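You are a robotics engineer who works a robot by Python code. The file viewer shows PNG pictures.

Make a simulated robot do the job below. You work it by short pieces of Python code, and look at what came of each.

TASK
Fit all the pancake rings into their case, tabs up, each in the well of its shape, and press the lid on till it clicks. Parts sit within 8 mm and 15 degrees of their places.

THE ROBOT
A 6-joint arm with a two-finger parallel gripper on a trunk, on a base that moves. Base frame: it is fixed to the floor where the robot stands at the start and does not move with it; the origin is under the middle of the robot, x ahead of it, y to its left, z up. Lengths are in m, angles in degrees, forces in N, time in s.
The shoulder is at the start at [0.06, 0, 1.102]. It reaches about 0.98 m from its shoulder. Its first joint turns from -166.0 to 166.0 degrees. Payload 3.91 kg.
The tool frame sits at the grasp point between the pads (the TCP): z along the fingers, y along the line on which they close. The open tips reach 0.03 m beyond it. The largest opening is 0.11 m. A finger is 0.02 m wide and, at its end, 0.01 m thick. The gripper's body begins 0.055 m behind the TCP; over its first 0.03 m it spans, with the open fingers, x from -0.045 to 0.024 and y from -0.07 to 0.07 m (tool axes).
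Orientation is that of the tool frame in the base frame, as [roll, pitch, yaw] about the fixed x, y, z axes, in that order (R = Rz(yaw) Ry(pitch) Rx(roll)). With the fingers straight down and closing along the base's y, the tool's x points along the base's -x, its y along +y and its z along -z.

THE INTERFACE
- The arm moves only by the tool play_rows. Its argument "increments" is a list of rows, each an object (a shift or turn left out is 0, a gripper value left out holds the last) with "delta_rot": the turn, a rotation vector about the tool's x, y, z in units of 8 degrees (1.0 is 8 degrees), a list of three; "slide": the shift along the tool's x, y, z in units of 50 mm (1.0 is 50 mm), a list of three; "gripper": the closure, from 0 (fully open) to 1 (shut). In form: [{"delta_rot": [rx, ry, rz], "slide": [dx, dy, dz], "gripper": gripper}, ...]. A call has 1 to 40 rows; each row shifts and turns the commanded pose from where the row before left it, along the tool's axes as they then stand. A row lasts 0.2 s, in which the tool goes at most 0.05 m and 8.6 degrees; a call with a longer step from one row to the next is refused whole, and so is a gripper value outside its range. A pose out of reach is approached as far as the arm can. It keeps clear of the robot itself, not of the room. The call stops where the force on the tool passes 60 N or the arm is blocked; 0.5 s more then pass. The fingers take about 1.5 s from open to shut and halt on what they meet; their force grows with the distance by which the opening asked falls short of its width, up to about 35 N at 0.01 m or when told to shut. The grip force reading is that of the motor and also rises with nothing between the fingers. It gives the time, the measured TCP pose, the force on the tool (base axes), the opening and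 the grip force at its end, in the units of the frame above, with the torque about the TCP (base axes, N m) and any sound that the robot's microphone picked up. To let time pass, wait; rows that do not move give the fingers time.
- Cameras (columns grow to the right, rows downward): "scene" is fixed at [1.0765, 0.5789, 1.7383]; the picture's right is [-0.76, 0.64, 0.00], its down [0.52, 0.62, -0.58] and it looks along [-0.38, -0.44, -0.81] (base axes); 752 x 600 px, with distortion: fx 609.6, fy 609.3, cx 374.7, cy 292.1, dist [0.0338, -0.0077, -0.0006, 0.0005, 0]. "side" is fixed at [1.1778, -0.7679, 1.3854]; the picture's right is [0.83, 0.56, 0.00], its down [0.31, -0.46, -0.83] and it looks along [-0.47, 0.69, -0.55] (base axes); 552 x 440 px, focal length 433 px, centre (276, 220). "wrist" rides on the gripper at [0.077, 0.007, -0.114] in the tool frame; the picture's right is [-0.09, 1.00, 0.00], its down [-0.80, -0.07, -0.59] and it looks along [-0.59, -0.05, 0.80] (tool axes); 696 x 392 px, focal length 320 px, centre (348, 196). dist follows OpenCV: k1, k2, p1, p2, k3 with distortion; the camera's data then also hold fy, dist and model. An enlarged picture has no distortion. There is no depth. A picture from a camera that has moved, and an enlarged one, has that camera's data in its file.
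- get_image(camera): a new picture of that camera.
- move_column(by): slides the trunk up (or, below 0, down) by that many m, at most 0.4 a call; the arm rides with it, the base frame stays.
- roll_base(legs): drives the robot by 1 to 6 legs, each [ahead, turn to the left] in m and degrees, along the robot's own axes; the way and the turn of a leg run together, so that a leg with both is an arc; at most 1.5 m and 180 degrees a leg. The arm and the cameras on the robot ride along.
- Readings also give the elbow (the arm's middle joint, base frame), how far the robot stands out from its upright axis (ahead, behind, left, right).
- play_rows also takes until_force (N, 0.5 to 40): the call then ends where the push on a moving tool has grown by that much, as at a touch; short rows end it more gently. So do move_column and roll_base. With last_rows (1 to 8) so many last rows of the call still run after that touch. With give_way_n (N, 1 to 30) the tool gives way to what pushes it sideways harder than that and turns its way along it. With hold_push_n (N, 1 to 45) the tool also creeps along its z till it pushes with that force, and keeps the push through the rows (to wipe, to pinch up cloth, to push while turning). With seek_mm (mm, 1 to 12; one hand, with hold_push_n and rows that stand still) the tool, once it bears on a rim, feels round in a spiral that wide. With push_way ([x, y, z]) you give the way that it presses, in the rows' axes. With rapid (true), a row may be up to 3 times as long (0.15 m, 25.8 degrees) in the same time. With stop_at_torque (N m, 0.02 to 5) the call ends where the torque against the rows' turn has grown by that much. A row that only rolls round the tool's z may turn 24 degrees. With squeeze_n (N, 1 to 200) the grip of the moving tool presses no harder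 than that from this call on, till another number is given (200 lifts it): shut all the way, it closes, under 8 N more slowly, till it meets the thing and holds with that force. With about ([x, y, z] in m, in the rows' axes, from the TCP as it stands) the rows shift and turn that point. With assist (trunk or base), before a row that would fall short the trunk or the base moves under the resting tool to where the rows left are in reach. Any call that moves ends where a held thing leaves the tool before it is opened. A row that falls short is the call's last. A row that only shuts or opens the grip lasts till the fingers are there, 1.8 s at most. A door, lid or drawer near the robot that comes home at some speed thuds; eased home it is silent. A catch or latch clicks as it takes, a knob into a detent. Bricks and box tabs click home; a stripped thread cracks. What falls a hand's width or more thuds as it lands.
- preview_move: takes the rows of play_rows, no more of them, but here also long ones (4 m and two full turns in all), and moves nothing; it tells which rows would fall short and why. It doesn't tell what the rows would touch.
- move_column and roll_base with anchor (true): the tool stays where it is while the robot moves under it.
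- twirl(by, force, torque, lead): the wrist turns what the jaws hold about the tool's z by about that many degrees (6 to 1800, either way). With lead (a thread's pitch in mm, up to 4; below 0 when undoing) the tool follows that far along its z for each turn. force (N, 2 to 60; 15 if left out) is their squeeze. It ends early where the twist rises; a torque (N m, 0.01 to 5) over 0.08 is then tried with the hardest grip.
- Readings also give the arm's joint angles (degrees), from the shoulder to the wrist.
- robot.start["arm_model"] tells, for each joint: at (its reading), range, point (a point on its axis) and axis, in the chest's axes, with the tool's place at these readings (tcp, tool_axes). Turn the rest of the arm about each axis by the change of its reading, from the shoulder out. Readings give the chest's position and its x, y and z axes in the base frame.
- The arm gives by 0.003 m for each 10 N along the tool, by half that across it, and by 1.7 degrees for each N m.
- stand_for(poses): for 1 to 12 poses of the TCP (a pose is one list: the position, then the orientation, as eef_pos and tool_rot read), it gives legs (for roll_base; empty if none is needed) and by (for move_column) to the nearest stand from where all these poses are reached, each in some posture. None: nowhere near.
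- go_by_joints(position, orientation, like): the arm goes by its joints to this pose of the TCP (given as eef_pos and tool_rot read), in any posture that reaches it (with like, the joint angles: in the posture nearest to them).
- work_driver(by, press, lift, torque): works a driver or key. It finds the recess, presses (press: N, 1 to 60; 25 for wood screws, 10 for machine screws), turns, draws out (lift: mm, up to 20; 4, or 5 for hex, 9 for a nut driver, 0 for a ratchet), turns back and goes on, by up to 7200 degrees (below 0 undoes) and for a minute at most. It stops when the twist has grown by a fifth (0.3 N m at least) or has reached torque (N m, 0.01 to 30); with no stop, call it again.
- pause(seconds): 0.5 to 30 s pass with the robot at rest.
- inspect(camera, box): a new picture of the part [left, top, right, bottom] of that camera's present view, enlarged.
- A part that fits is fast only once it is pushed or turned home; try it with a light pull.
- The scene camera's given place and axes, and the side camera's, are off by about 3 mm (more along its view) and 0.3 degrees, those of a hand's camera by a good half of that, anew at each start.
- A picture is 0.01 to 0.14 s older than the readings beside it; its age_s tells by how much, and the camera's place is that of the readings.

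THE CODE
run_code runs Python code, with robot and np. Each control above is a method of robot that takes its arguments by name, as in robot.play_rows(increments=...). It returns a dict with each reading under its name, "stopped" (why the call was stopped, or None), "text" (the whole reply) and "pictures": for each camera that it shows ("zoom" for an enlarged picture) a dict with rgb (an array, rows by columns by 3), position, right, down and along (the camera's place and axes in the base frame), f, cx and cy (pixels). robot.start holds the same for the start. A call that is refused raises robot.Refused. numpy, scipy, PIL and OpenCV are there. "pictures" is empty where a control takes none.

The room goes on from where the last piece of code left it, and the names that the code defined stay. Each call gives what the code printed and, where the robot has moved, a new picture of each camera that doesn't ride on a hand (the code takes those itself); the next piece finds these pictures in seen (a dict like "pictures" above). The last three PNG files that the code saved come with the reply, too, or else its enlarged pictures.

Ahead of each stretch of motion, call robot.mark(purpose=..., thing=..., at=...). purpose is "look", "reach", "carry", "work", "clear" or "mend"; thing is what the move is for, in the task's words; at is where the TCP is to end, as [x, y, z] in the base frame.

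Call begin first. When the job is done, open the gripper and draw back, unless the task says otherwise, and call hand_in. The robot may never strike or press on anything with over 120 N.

Request:
begin()

```text
The code runs in /workdir/runs/start0.
t: 0.0
eef_pos: [0.4263, -0.2405, 1.0575]
tool_rot: [-179.9, 0.0, -180.0]
ft_force: [0.3, 0.7, 0.1]
ft_torque: [-0.01, -0.04, -0.01]
width: 0.1101
grip_force: 0.0
joint angles: [33.2, 14.6, 0.0, 117.0, 0.0, 48.4, -33.2]
elbow: [0.1788, -0.0728, 1.4816]
trunk travel left (down, up): [-0.527, 0.083]
robot x, y, heading: [0.0019, -0.0016, -0.0]
stands out: [0.487, 0.26, 0.263, 0.311]
chest position: [-0.0004, 0.0003, 1.1028]
chest axes: [[1.0, 0.0, -0.0001], [0.0, 1.0, 0.0], [0.0001, 0.0, 1.0]]
at 0 s; pictures: scene, side
```

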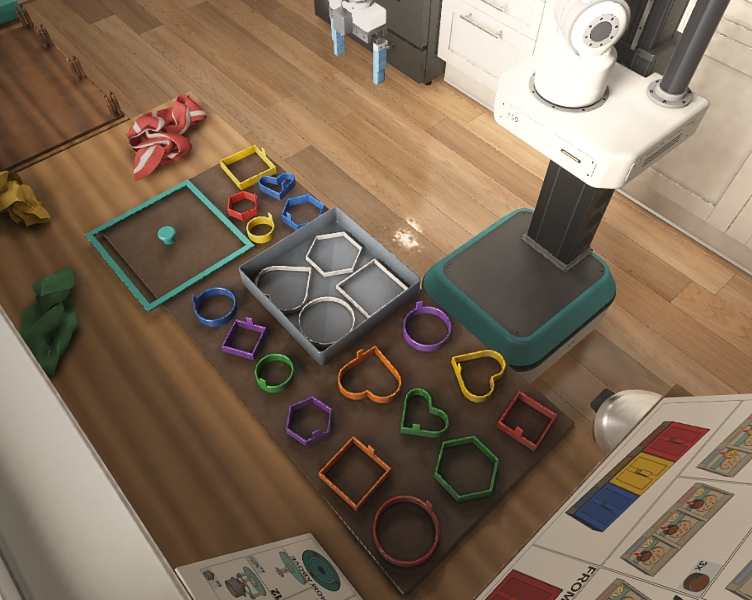

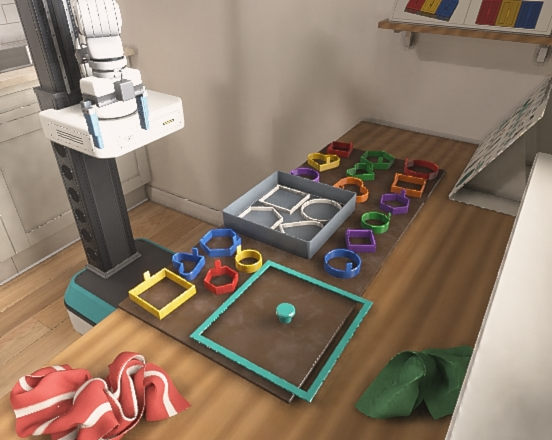

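```python
import numpy as np, cv2, os, json
from PIL import Image
print(robot.start.keys())
for k,v in robot.start.items():
    if k not in ('pictures',): print(k, v)
for c,p in robot.start['pictures'].items():
    print(c,{k:v for k,v in p.items() if k!='rgb'})
r=robot.inspect(camera='scene',box=[230,195,430,375])
print(r['text'])
print({k:v for k,v in r['pictures']['zoom'].items() if k!='rgb'}, r['pictures']['zoom']['rgb'].shape)
r=robot.inspect(camera='side',box=[210,160,370,270])
r=robot.get_image(camera='wrist')
print(r['text'])
Image.fromarray(r['pictures']['wrist']['rgb']).save('w0.png')
```

```text
dict_keys(['stopped', 'text', 't', 'eef_pos', 'tool_rot', 'ft_force', 'ft_torque', 'width', 'grip_force', 'joint angles', 'elbow', 'trunk travel left (down, up)', 'robot x, y, heading', 'stands out', 'chest position', 'chest axes', 'pictures', 'arm_model'])
stopped None
text t: 0.0
eef_pos: [0.4263, -0.2405, 1.0575]
tool_rot: [-179.9, 0.0, -180.0]
ft_force: [0.3, 0.7, 0.1]
ft_torque: [-0.01, -0.04, -0.01]
width: 0.1101
grip_force: 0.0
joint angles: [33.2, 14.6, 0.0, 117.0, 0.0, 48.4, -33.2]
elbow: [0.1788, -0.0728, 1.4816]
trunk travel left (down, up): [-0.527, 0.083]
robot x, y, heading: [0.0019, -0.0016, -0.0]
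stands out: [0.487, 0.26, 0.263, 0.311]
chest position: [-0.0004, 0.0003, 1.1028]
chest axes: [[1.0, 0.0, -0.0001], [0.0, 1.0, 0.0], [0.0001, 0.0, 1.0]]
t 0.0
eef_pos [0.4263, -0.2405, 1.0575]
tool_rot [-179.9, 0.0, -180.0]
ft_force [0.3, 0.7, 0.1]
ft_torque [-0.01, -0.04, -0.01]
width 0.1101
grip_force 0.0
joint angles [33.2, 14.6, 0.0, 117.0, 0.0, 48.4, -33.2]
elbow [0.1788, -0.0728, 1.4816]
trunk travel left (down, up) [-0.527, 0.083]
robot x, y, heading [0.0019, -0.0016, -0.0]
stands out [0.487, 0.26, 0.263, 0.311]
chest position [-0.0004, 0.0003, 1.1028]
chest axes [[1.0, 0.0, -0.0001], [0.0, 1.0, 0.0], [0.0001, 0.0, 1.0]]
arm_model {'at': [33.23, 14.6, 0.0, 117.0, 0.0, 48.4, -33.23], 'range': [[-164.0, 164.0], [-84.0, 118.0], [0.0, 0.0], [2.0, 147.0], [-164.0, 164.0], [-115.0, 115.0], [-172.0, 172.0]], 'point': [[0.0599, 0.0, -0.1598], [0.0599, 0.0, 0.0002], [0.0852, -0.0166, 0.1163], [0.1748, -0.0753, 0.3777], [0.2698, -0.1376, 0.3274], [0.4272, -0.2407, 0.1604], [0.4273, -0.2407, 0.0904]], 'axis': [[0.0001, 0.0, -1.0], [0.548, 0.8365, 0.0], [0.0, 0.0, 0.0], [0.548, 0.8365, 0.0], [0.6256, -0.4098, -0.6638], [0.548, 0.8365, 0.0], [0.0001, -0.0001, -1.0]], 'slides': [False, False, False, False, False, False, False], 'tcp': [0.4273, -0.2407, -0.0446], 'tool_axes': [[-1.0, -0.0001, -0.0001], [-0.0001, 1.0, -0.0001], [0.0001, -0.0001, -1.0]]}
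scene {'position': array([1.0765, 0.5789, 1.7383]), 'right': array([-0.7644,  0.6448,  0.    ]), 'down': array([ 0.5243,  0.6215, -0.5821]), 'along': array([-0.3753, -0.4449, -0.8131]), 'f': 609.6, 'cx': 374.7, 'cy': 292.1, 'fy': 609.3, 'dist': array([ 0.0338, -0.0077, -0.0006,  0.0005,  0.    ]), 'model': 'radial', 'age_s': 0.08}
wrist {'position': array([ 0.3507, -0.2355,  1.1717]), 'right': array([ 8.790e-02,  9.961e-01, -6.000e-04]), 'down': array([ 0.8007, -0.0703,  0.5948]), 'along': array([ 0.5925, -0.0527, -0.8038]), 'f': 319.6, 'cx': 348.0, 'cy': 196.0, 'age_s': 0.1}
side {'position': array([ 1.1778, -0.7679,  1.3854]), 'right': array([0.8287, 0.5597, 0.    ]), 'down': array([ 0.3084, -0.4566, -0.8345]), 'along': array([-0.4671,  0.6915, -0.5511]), 'f': 433.2, 'cx': 276.0, 'cy': 220.0, 'age_s': 0.089}
3.33 times; it has an f, cx and cy of its own
{'position': array([1.0765, 0.5789, 1.7383]), 'right': array([-0.7644,  0.6448,  0.    ]), 'down': array([ 0.5243,  0.6215, -0.5821]), 'along': array([-0.3753, -0.4449, -0.8131]), 'f': 2029.4, 'cx': 524.5, 'cy': 322.8, 'age_s': 0.08} (599, 752, 3)
taken
at 0 s; pictures: w0.png
```

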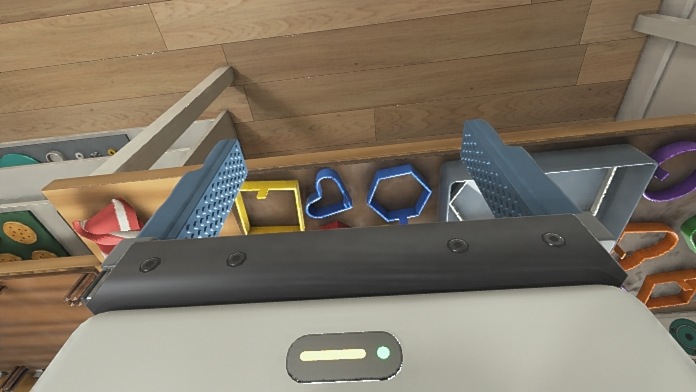

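```python
def zoom(cam,box,name=None):
    r=robot.inspect(camera=cam,box=box)
    p=r['pictures']['zoom']
    if name: Image.fromarray(p['rgb']).save(name)
    return p
zs_case=zoom('scene',[230,195,430,375],'a.png')
zd_case=zoom('side',[210,160,370,270],'b.png')
```

```text
at 0 s; pictures: a.png, b.png
```

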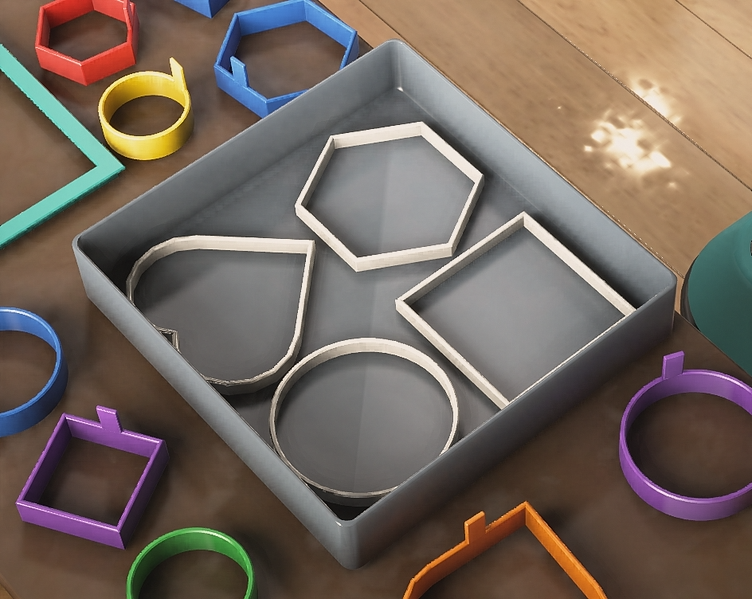

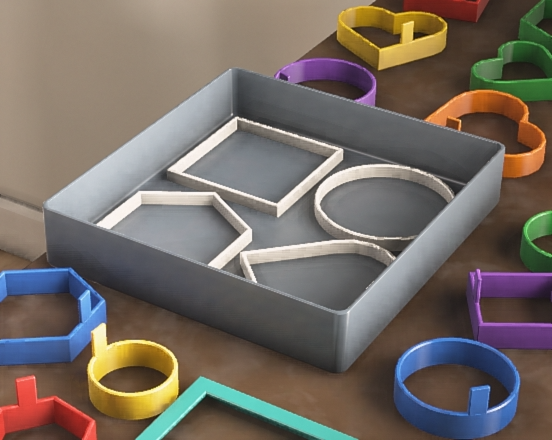

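```python
z1=zoom('scene',[205,135,340,250],'a.png')
z2=zoom('scene',[180,275,350,455],'b.png')
z3=zoom('scene',[325,295,525,455],'c.png')
```

```text
at 0 s; pictures: a.png, b.png, c.png
```

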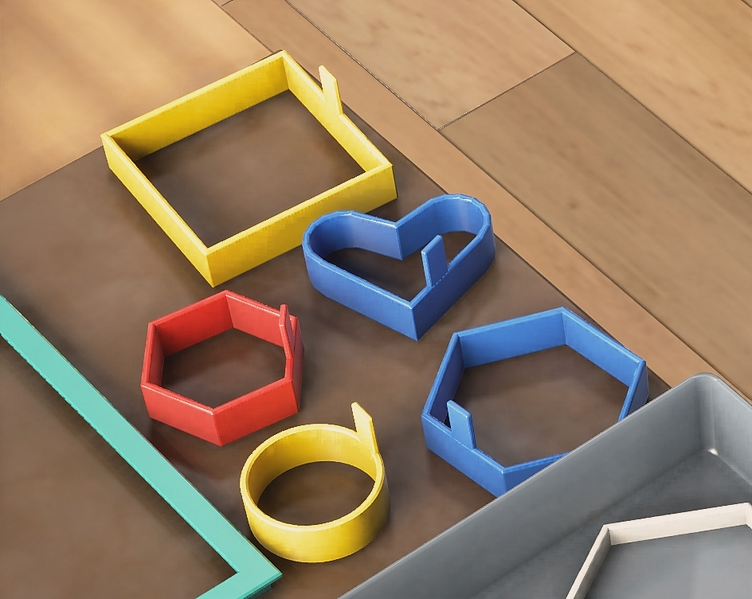

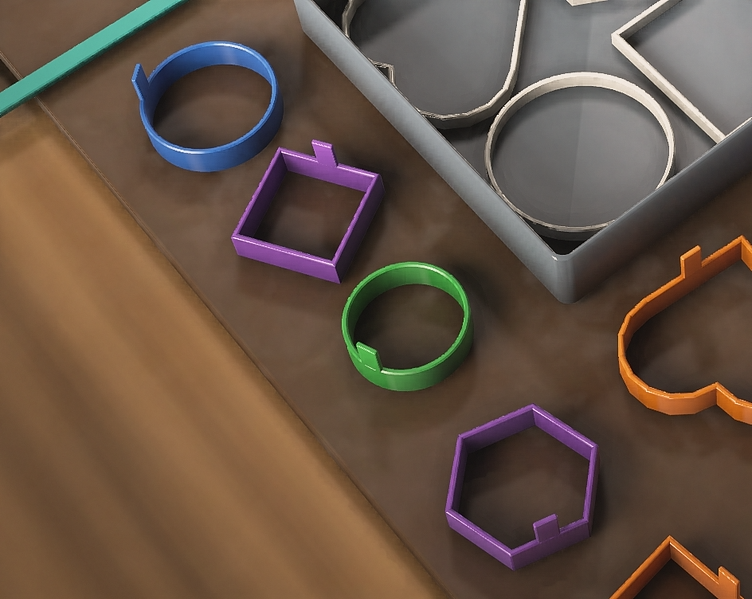

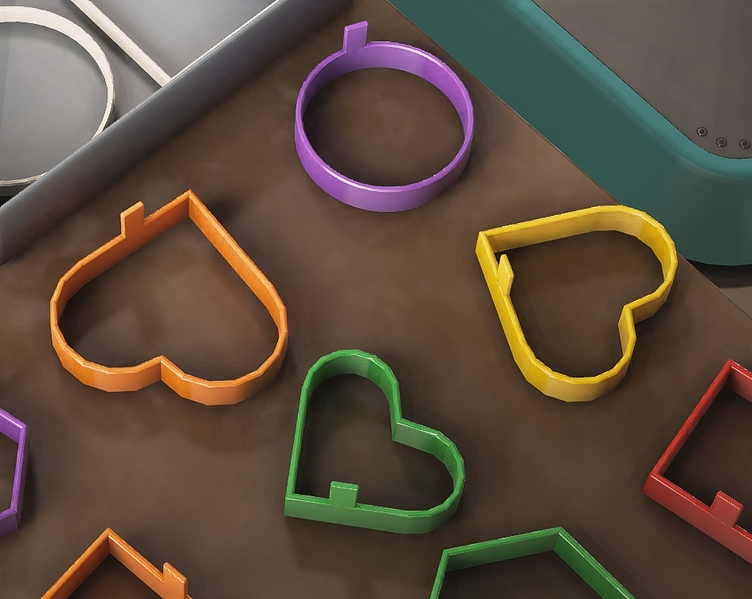

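```python
z4=zoom('scene',[305,380,570,580],'a.png')
z5=zoom('scene',[75,170,265,320],'b.png')
z6=zoom('side',[180,250,385,410],'c.png')
```

```text
at 0 s; pictures: a.png, b.png, c.png
```

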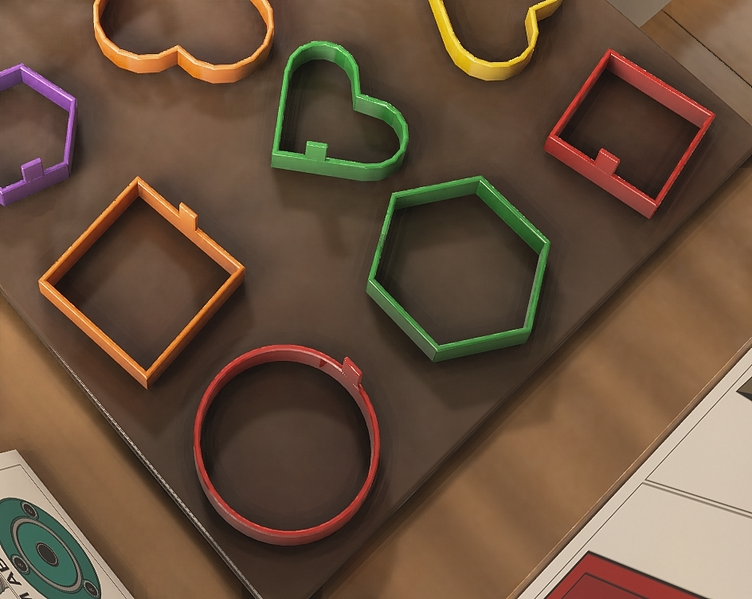

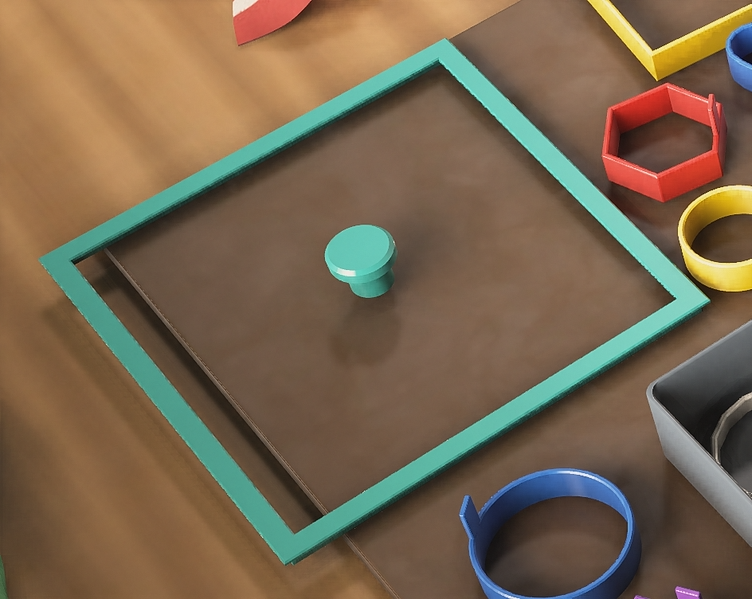

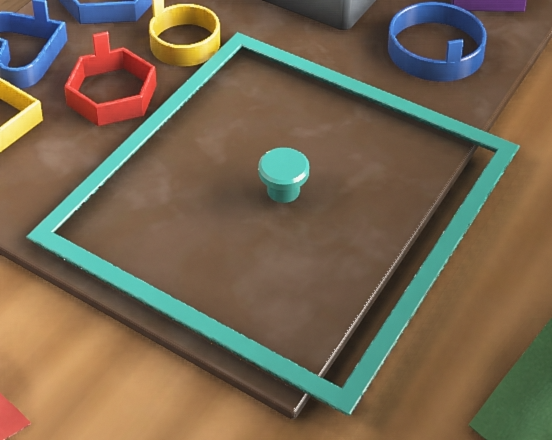

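```python
p=zoom('scene',[420,425,515,510],'a.png')
p=zoom('side',[345,135,445,205],'b.png')
p=zoom('side',[280,130,380,205],'c.png')
```

```text
at 0 s; pictures: a.png, b.png, c.png
```

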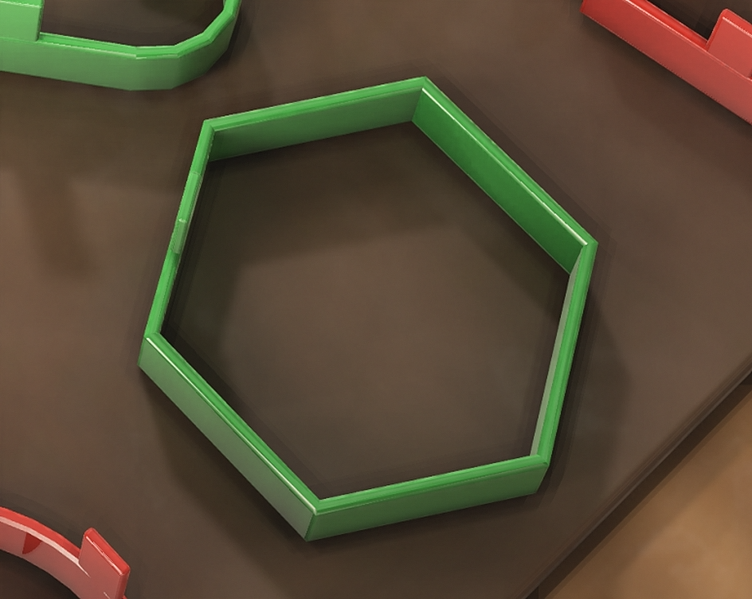

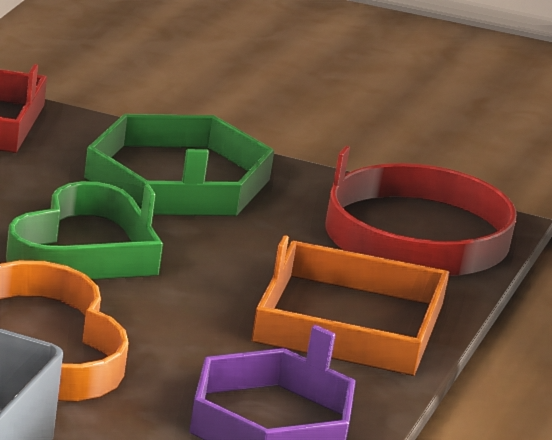

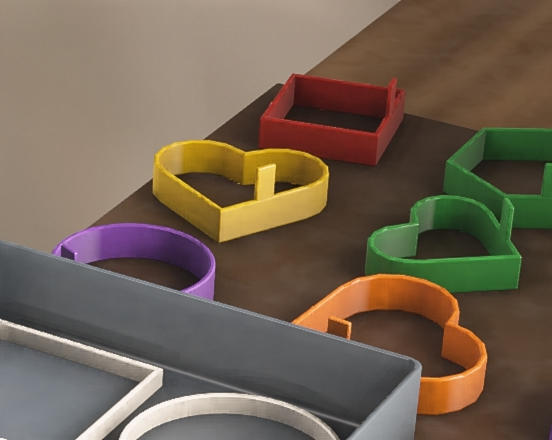

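```python
def ray(p,u,v):
    d=p['along']+p['right']*(u-p['cx'])/p['f']+p['down']*(v-p['cy'])/p.get('fy',p['f'])
    return np.array(p['position'],float),d/np.linalg.norm(d)
def proj(p,X):
    X=np.atleast_2d(X)-p['position']
    z=X@p['along']
    return np.stack([p['cx']+p['f']*(X@p['right'])/z,p['cy']+p.get('fy',p['f'])*(X@p['down'])/z],1)
def tri(*obs):
    A=np.zeros((3,3));b=np.zeros(3);R=[]
    for p,u,v in obs:
        o,d=ray(p,u,v);M=np.eye(3)-np.outer(d,d);A+=M;b+=M@o;R.append((o,d))
    X=np.linalg.solve(A,b)
    return X,[np.linalg.norm(np.cross(X-o,d)) for o,d in R]
def onz(p,u,v,z):
    o,d=ray(p,u,v);return o+d*(z-o[2])/d[2]
np.set_printoptions(precision=4,suppress=True,linewidth=160)
for n,a,b in [('c1',(398,41),(43,205)),('c2',(73,243),(344,313)),('c3',(349,525),(505,145)),('c4',(677,278),(232,69)),
   ('sq1',(525,212),(167,170)),('sq2',(396,303),(278,207)),('hearttip',(315,240),(240,251)),('c2bottom',(88,298),(340,372))]:
    print(n,*tri((zs_case,*a),(zd_case,*b)))
for n,a,b in [('l1',(446,39),(27,237)),('l2',(39,260),(350,413)),('l3',(286,563),(520,146)),('l4',(710,299),(239,32)),('knob',(360,250),(284,163))]:
    print(n,*tri((z5,*a),(z6,*b)))
zA=zoom('side',[120,220,270,325],'a.png')
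zB=zoom('side',[310,180,430,285],'b.png')
```

```text
c1 [ 0.5869 -0.1209  0.8403] [np.float64(0.0013109198201781448), np.float64(0.0013109198201780453)]
c2 [ 0.8218 -0.1155  0.842 ] [np.float64(0.0014254210891750465), np.float64(0.0014254210891748702)]
c3 [0.8142 0.1282 0.8422] [np.float64(0.0019586045748755726), np.float64(0.0019586045748756385)]
c4 [0.5804 0.1199 0.841 ] [np.float64(0.0019045455458928757), np.float64(0.0019045455458928592)]
sq1 [0.5964 0.0091 0.807 ] [np.float64(0.0013945946446130622), np.float64(0.0013945946446131151)]
sq2 [0.6943 0.0119 0.8067] [np.float64(0.0008114860632545837), np.float64(0.0008114860632547484)]
hearttip [ 0.7036 -0.0528  0.8083] [np.float64(0.0014386641323738032), np.float64(0.0014386641323740033)]
c2bottom [ 0.8218 -0.1139  0.7938] [np.float64(7.765380347949034e-05), np.float64(7.765380347951699e-05)]
l1 [ 0.7621 -0.4228  0.8015] [np.float64(0.001975447190763817), np.float64(0.001975447190763639)]
l2 [ 0.9999 -0.4161  0.8026] [np.float64(0.0014146431364021684), np.float64(0.0014146431364021807)]
l3 [ 0.9933 -0.1687  0.8027] [np.float64(0.0018052056814942493), np.float64(0.0018052056814942998)]
l4 [ 0.7559 -0.1745  0.8031] [np.float64(0.0023647702616696148), np.float64(0.0023647702616696547)]
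knob [ 0.8774 -0.295   0.8258] [np.float64(0.0013140499754210738), np.float64(0.0013140499754209323)]
at 0 s; pictures: a.png, b.png
```

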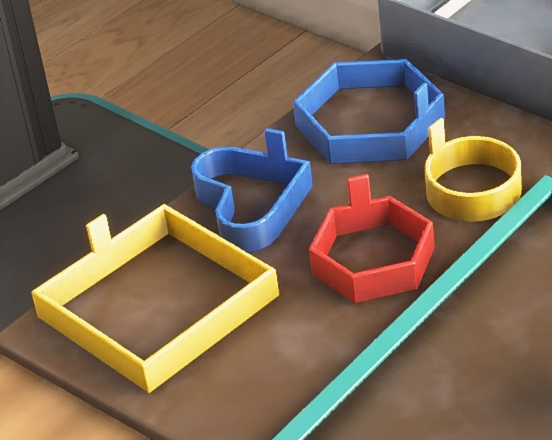

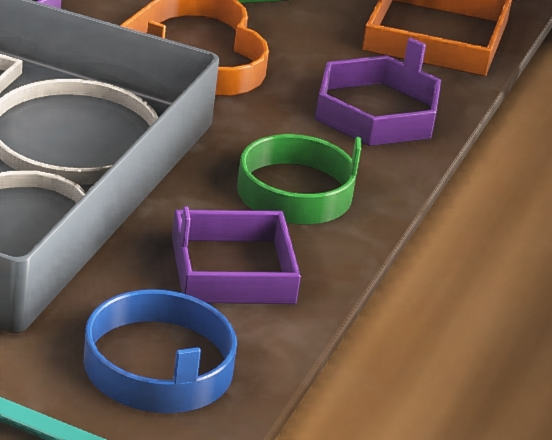

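```python
# sharp mosaics (6x) of both fixed cameras
def tiles(cam,x0,y0,x1,y1,w,h,step=0.8):
    T=[]
    for y in np.arange(y0,y1-h*0.2,h*step):
        for x in np.arange(x0,x1-w*0.2,w*step):
            T.append(zoom(cam,[int(x),int(y),int(x+w),int(y+h)]))
    return T
def ortho(ps,z,xr,yr,res=0.0005):
    # image: up = +x, left = +y
    xs=np.arange(xr[1],xr[0],-res);ys=np.arange(yr[1],yr[0],-res)
    G=np.stack(list(np.meshgrid(xs,ys,indexing='ij'))+[np.full((len(xs),len(ys)),z)],-1)
    out=np.zeros((len(xs),len(ys),3),np.uint8)
    for p in ps:
        uv=proj(p,G.reshape(-1,3)).reshape(len(xs),len(ys),2).astype(np.float32)
        H,W=p['rgb'].shape[:2]
        m=(uv[...,0]>1)&(uv[...,0]<W-2)&(uv[...,1]>1)&(uv[...,1]<H-2)
        im=cv2.remap(p['rgb'],uv[...,0],uv[...,1],cv2.INTER_LINEAR)
        out[m]=im[m]
    return out
for n,a,b in [('ysq1',(283,49),(33,290)),('ysq2',(100,135),(148,368)),('ysq3',(207,255),(277,270)),('ysq3b',(213,286),(279,295)),('ysq2b',(108,165),(150,392)),('ytab',(321,66),(87,224)),('ytab2',(335,81),(105,214)),('rtab',(281,305),(348,177))]:
    print(n,*tri((z1,*a),(zA,*b)))
big=zoom('scene',[180,130,570,590])
o=ortho([big,z1,z2,z3,z4,zs_case],0.811,(0.52,0.97),(-0.45,0.5),0.0007)
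Image.fromarray(o).save('a.png')
```

```text
ysq1 [ 0.5945 -0.413   0.8124] [np.float64(0.0023197744504523596), np.float64(0.0023197744504523097)]
ysq2 [ 0.6841 -0.4181  0.8115] [np.float64(0.0031317680927734036), np.float64(0.0031317680927734183)]
ysq3 [ 0.688  -0.3292  0.8111] [np.float64(0.0027142590365006078), np.float64(0.0027142590365005644)]
ysq3b [ 0.6882 -0.3299  0.7935] [np.float64(0.002306582285490447), np.float64(0.0023065822854905246)]
ysq2b [ 0.6835 -0.4188  0.7944] [np.float64(0.002495235276035692), np.float64(0.002495235276035715)]
ytab [ 0.5973 -0.3743  0.831 ] [np.float64(0.0017831822392867357), np.float64(0.0017831822392865122)]
ytab2 [ 0.5981 -0.3629  0.8306] [np.float64(0.0020753044718437186), np.float64(0.002075304471843766)]
rtab [ 0.688  -0.2674  0.832 ] [np.float64(0.001152984139298342), np.float64(0.0011529841392981374)]
at 0 s; pictures: a.png
```

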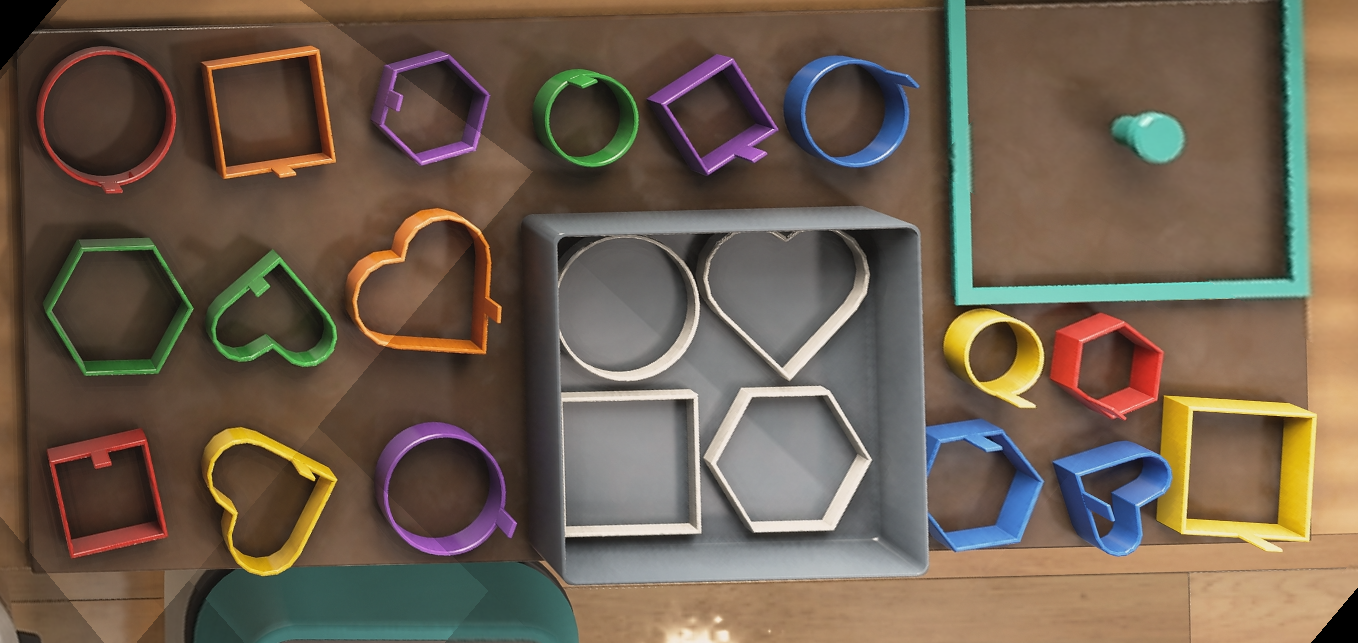

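```python
def mp(u,v): return np.array([0.97-v*0.0007,0.5-u*0.0007])
rough={'c_red':(106,114),'s_orange':(268,107),'x_purple':(434,105),'c_green':(590,120),'s_purple':(716,116),'c_blue':(855,116),
'x_green':(118,310),'h_green':(272,315),'h_orange':(428,290),'s_red':(106,498),'h_yellow':(268,500),'c_purple':(446,494),
'c_yellow':(1003,358),'x_red':(1115,372),'x_blue':(990,492),'h_blue':(1120,500),'s_yellow':(1250,474)}
rough={k:mp(*v) for k,v in rough.items()}
S=robot.start['pictures']
def zoom_at(cam,X,w,P=None):
    P=P or S[cam]
    u,v=proj(P,X)[0];H,W=P['rgb'].shape[:2];h=w*H/W
    x0=int(np.clip(u-w/2,0,W-w-1));y0=int(np.clip(v-h/2,0,H-h-1))
    return zoom(cam,[x0,y0,int(x0+w),int(y0+h)])
Z={}
for k,c in rough.items():
    X=np.r_[c,0.808]
    Z[k]=[zoom_at('scene',X,120),zoom_at('side',X,88)]
ims=[]
for k in ['h_orange','h_yellow','h_green','h_blue']:
    c=rough[k]
    ims.append(ortho([Z[k][0]],0.811,(c[0]-0.065,c[0]+0.065),(c[1]-0.065,c[1]+0.065),0.0002)[:650,:650])
Image.fromarray(np.vstack([np.hstack(ims[:2]),np.hstack(ims[2:])])).save('a.png')
import importlib
for m in ['shapely','skimage','torch','matplotlib','numba']:
    print(m, importlib.util.find_spec(m) is not None)
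```

```text
shapely False
skimage False
torch False
matplotlib False
numba False
at 0 s; pictures: a.png
```

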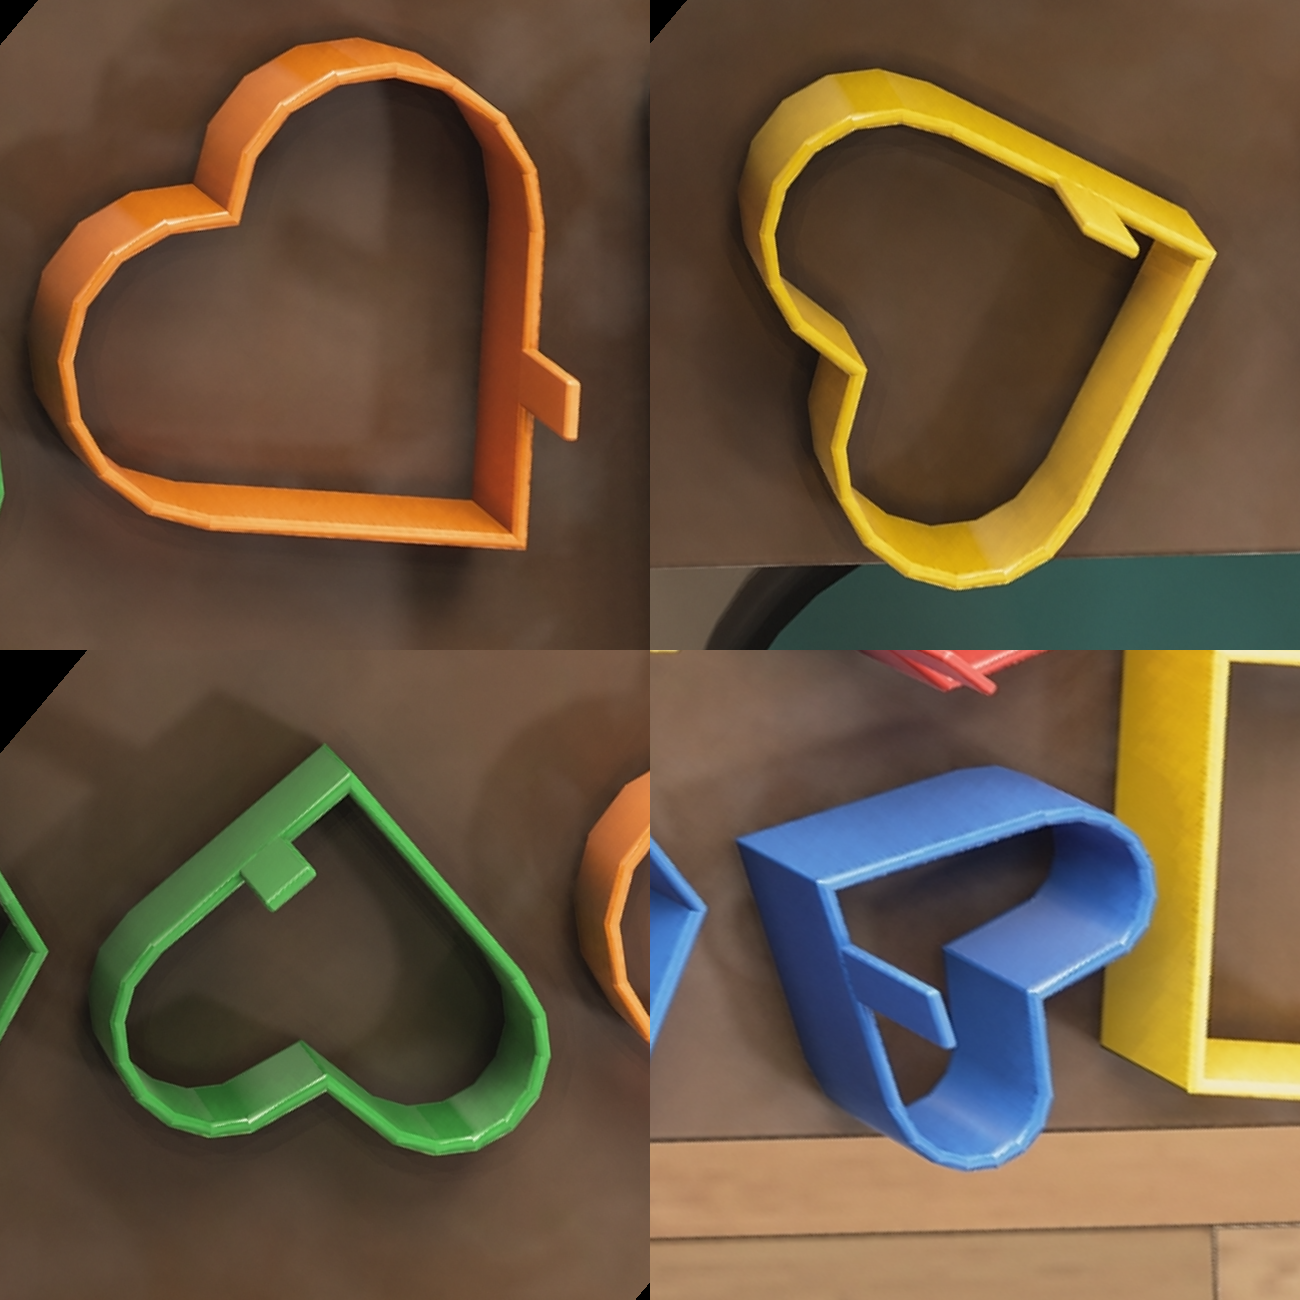

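```python
src=r'''
import numpy as np, cv2
from scipy.spatial.transform import Rotation as Rot
from scipy.optimize import least_squares
from scipy.ndimage import map_coordinates, gaussian_filter
def offs(P,d):
    E=np.roll(P,-1,0)-P;E/=np.linalg.norm(E,axis=1)[:,None]
    N=np.stack([E[:,1],-E[:,0]],1);M=np.roll(N,1,0)
    return P+d*(N+M)/(1+(N*M).sum(1))[:,None]
NH=8
def outline(kind,a,A=0.031):
    # a: distance of the outer face (tab side, +u) from the origin
    if kind=='c':
        t=np.arange(48)*2*np.pi/48;return a*np.stack([np.cos(t),np.sin(t)],1)
    if kind=='s': return a*np.array([[1,-1],[1,1],[-1,1],[-1,-1.]])
    if kind=='x':
        t=np.radians(-30+60*np.arange(6));return a/np.cos(np.pi/6)*np.stack([np.cos(t),np.sin(t)],1)
    if kind=='h':
        t=np.arange(NH+1)*np.pi/NH
        L1=np.stack([A*np.cos(t),A+A*np.sin(t)],1)
        L2=np.stack([-A+A*np.cos(t+np.pi/2),A*np.sin(t+np.pi/2)],1)[1:]
        return offs(np.vstack([[[A,-A]],L1,L2]),a-A)
def ring_verts(kind,x,y,th,a,z0,h,t,A,tw=None,tH=None,tv=0.0,tilt=(0,0)):
    O=outline(kind,a,A);I=offs(O,-t);n=len(O)
    V=[np.c_[O,np.zeros(n)],np.c_[O,np.full(n,h)],np.c_[I,np.full(n,h)],np.c_[I,np.zeros(n)]]
    if tw is not None:
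        if kind=='h': tv=tv+(O[0,1]+O[1,1])/2
        B=np.array([[a,tv-tw/2],[a,tv+tw/2],[a-t,tv+tw/2],[a-t,tv-tw/2]])
        V+= [np.c_[B,np.full(4,h)],np.c_[B,np.full(4,h+tH)]]
    V=np.vstack(V);c,s=np.cos(th),np.sin(th)
    V=V+np.c_[np.zeros((len(V),2)),tilt[0]*V[:,0]+tilt[1]*V[:,1]]-np.c_[tilt[0]*V[:,2],tilt[1]*V[:,2],np.zeros(len(V))]
    return np.c_[x+c*V[:,0]-s*V[:,1],y+s*V[:,0]+c*V[:,1],z0+V[:,2]]
_topo={}
def topo(kind,tab):
    if (kind,tab) in _topo: return _topo[kind,tab]
    n=len(outline(kind,0.03));E=[];F=[]
    for i in range(n):
        j=(i+1)%n
        for k in range(4):
            E.append((k*n+i,k*n+j))
            if k<3: F.append((k*n+i,k*n+j,(k+1)*n+j,(k+1)*n+i))
        E+= [(i,n+i),(2*n+i,3*n+i)]
    if tab:
        b=4*n
        for i in range(4):
            j=(i+1)%4;E+=[(b+i,b+4+i),(b+4+i,b+4+j)];F.append((b+i,b+j,b+4+j,b+4+i))
        F.append((b+4,b+5,b+6,b+7))
    _topo[kind,tab]=(np.array(E),np.array(F));return _topo[kind,tab]
def corr(p,c):
    R=np.stack([p['right'],p['down'],p['along']],1)
    U,_,Vt=np.linalg.svd(R);R=U@Vt
    q=dict(p);q['position']=p['position']+R@c[:3]
    R=R@Rot.from_rotvec(c[3:6]).as_matrix()
    q['right'],q['down'],q['along']=R[:,0],R[:,1],R[:,2];return q
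def prj(p,X):
    X=np.atleast_2d(X)-p['position'];z=np.maximum(X@p['along'],1e-3)
    return np.stack([p['cx']+p['f']*(X@p['right'])/z,p['cy']+p.get('fy',p['f'])*(X@p['down'])/z],1)
def render(p,V,F,m=None):
    if m is None: m=np.zeros(p['rgb'].shape[:2],np.uint8)
    uv=np.round(np.clip(prj(p,V),-2e4,2e4)*16).astype(np.int32)
    for f in F: cv2.fillConvexPoly(m,uv[f],1,cv2.LINE_8,4)
    return m
def lab(p):
    if 'lab' not in p:
        L=cv2.cvtColor(p['rgb'].astype(np.float32)/255,cv2.COLOR_RGB2Lab)
        p['lab']=cv2.GaussianBlur(L,(0,0),0.8)
    return p['lab']
def sil_points(p,V,E,F,step=6,occ=None):
    m=render(p,V,F);uv=prj(p,V);H,W=m.shape;out=[]
    for (i,j) in E:
        L=np.linalg.norm(uv[j]-uv[i])
        if L<3 or L>5000: continue
        k=max(1,int(L/step));s=(np.arange(k)+0.5)/k
        X=V[i]+s[:,None]*(V[j]-V[i]);q=prj(p,X)
        e=(uv[j]-uv[i])/L;nn=np.array([e[1],-e[0]])
        ok=(q[:,0]>8)&(q[:,0]<W-9)&(q[:,1]>8)&(q[:,1]<H-9)
        for ss,qq in zip(s[ok],q[ok]):
            a=m[int(round(qq[1]+1.6*nn[1])),int(round(qq[0]+1.6*nn[0]))];b=m[int(round(qq[1]-1.6*nn[1])),int(round(qq[0]-1.6*nn[0]))]
            if a==b: continue
            n=nn if b else -nn
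            if m[int(round(qq[1]+5*n[1])),int(round(qq[0]+5*n[0]))]: continue
            if occ is not None and occ[int(qq[1]),int(qq[0])]: continue
            out.append((i,j,ss,qq[0],qq[1],n[0],n[1]))
    return np.array(out).reshape(-1,7)
def search(score,P,rng,thr):
    d=np.arange(-rng,rng+0.01,0.5)
    U=P[:,3,None]+P[:,5,None]*d;Vv=P[:,4,None]+P[:,6,None]*d
    s=map_coordinates(score,[Vv,U],order=1,mode='nearest')
    g=-(s[:,4:]-s[:,:-4])/2;dd=d[2:-2]
    k=np.argmax(g*np.exp(-0.5*(dd/(rng*0.9))**2),1);k=np.clip(k,1,len(dd)-2);r=np.arange(len(P))
    g0,g1,g2=g[r,k-1],g[r,k],g[r,k+1]
    den=g0-2*g1+g2;o=dd[k]+0.5*np.clip(0.5*(g0-g2)/np.where(np.abs(den)<1e-9,-1e-9,den),-1,1)
    ok=(g1>thr)&(np.abs(o)<rng-1.6)
    Q=P.copy();Q[:,3]+=o*P[:,5];Q[:,4]+=o*P[:,6]
    return Q[ok]
def resid(p,V,Q):
    i=Q[:,0].astype(int);j=Q[:,1].astype(int)
    X=V[i]+Q[:,2:3]*(V[j]-V[i]);q=prj(p,X)
    return ((q-Q[:,3:5])*Q[:,5:7]).sum(1)*((X-p['position'])@p['along'])/p['f']*1000
def score_of(p,col):
    L=lab(p);l,a,b=L[...,0],L[...,1],L[...,2]
    return {'red':a+0.2*l,'orange':0.5*a+0.8*b+0.3*l,'yellow':b+0.4*l,'green':-a+0.3*l,'blue':-b+0.2*l,'purple':0.6*a-0.8*b+0.2*l,'white':l,'teal':-a+0.3*l}[col]
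def draw(p,V,E,col=(255,255,255),im=None):
    im=p['rgb'].copy() if im is None else im
    uv=np.round(np.clip(prj(p,V),-2e4,2e4)*16).astype(np.int32)
    for i,j in E: cv2.line(im,tuple(map(int,uv[i])),tuple(map(int,uv[j])),col,1,cv2.LINE_AA,4)
    return im
'''
open('geo.py','w').write(src);exec(src)
# first guesses: tab normal angle (deg, from +x towards +y), size
g0={'c_red':(186,.046),'s_orange':(189,.042),'x_purple':(82,.034),'c_green':(10,.032),'s_purple':(209,.032),'c_blue':(-56,.038),
'x_green':(-59,.044),'h_green':(41,.022),'h_orange':(-93,.031),'s_red':(11,.036),'h_yellow':(-28,.026),'c_purple':(-108,.042),
'c_yellow':(185,.028),'x_red':(150,.03),'x_blue':(9,.039),'h_blue':(106,.018),'s_yellow':(178,.045)}
def fit1(k,p,par,z0=0.793,rngs=(22,14,8,5,5),free=(0,1,2,3),fixed=None):
    kind,col=k.split('_');E,F=topo(kind,True);par=np.array(par,float);sc=score_of(p,col)
    Vf=lambda q:ring_verts(kind,q[0],q[1],q[2],q[3],z0,0.018,0.0025,0.031,0.012,0.02)
    free=list(free)
    for rng in rngs:
        Q=search(sc,sil_points(p,Vf(par),E,F),rng,1.5)
        def f(d):
            q=par.copy();q[free]+=d*1e-3;return resid(p,Vf(q),Q)
        r=least_squares(f,np.zeros(len(free)),loss='cauchy',f_scale=max(0.3,rng*0.06),x_scale=[[1,1,30,1][i] for i in free])
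        par[free]+=r.x*1e-3
    return par,np.median(np.abs(r.fun)),len(Q),draw(p,Vf(par),E)
P0={};ims=[]
for k in rough:
    c=rough[k].copy();th=np.radians(g0[k][0])
    if k[0]=='h':
        tip={'h_orange':(525,548),'h_yellow':(566,255),'h_green':(352,128),'h_blue':(168,232)}[k]
        T=c+np.array([0.065-tip[1]*0.0002,0.065-tip[0]*0.0002]);a=g0[k][1]
        c=T-a*np.array([np.cos(th)+np.sin(th),np.sin(th)-np.cos(th)])
    par,e,n,im=fit1(k,Z[k][0],[*c,th,g0[k][1]]);P0[k]=par
    print(k,par[:2],round(np.degrees(par[2]),1),round(par[3]*1000,1),round(e,2),n);ims.append(cv2.resize(im,(376,300),interpolation=cv2.INTER_AREA))
ims+= [ims[0]*0]*3
Image.fromarray(np.vstack([np.hstack(ims[i*5:i*5+5]) for i in range(4)])).save('a.png')
```

```text
c_red [0.8875 0.4254] 182.0 47.6 0.27 424
s_orange [0.8905 0.3107] 188.5 39.7 0.26 406
x_purple [0.8934 0.1961] 75.4 34.8 0.22 291
c_green [0.8864 0.0862] 18.8 32.6 0.24 215
s_purple [ 0.8886 -0.0033] 212.4 29.8 0.25 244
c_blue [ 0.8909 -0.098 ] -45.0 37.7 0.25 234
x_green [0.753  0.4169] -58.5 44.7 0.25 440
h_green [0.7593 0.3069] 40.5 22.1 0.16 305
h_orange [0.7563 0.1905] -93.5 32.0 0.3 352
s_red [0.6212 0.4242] 12.4 34.8 0.22 364
h_yellow [0.6223 0.3007] -26.4 27.1 0.21 310
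c_purple [0.6244 0.1891] -111.3 42.6 0.27 259
c_yellow [ 0.7207 -0.2025] 178.3 27.6 0.26 137
x_red [ 0.7111 -0.2822] 141.9 29.8 0.28 166
x_blue [ 0.6268 -0.1849] 8.4 39.7 0.27 182
h_blue [ 0.6277 -0.2736] 107.4 17.3 0.21 156
s_yellow [ 0.6388 -0.3741] 176.6 44.6 0.25 256
at 0 s; pictures: a.png
```

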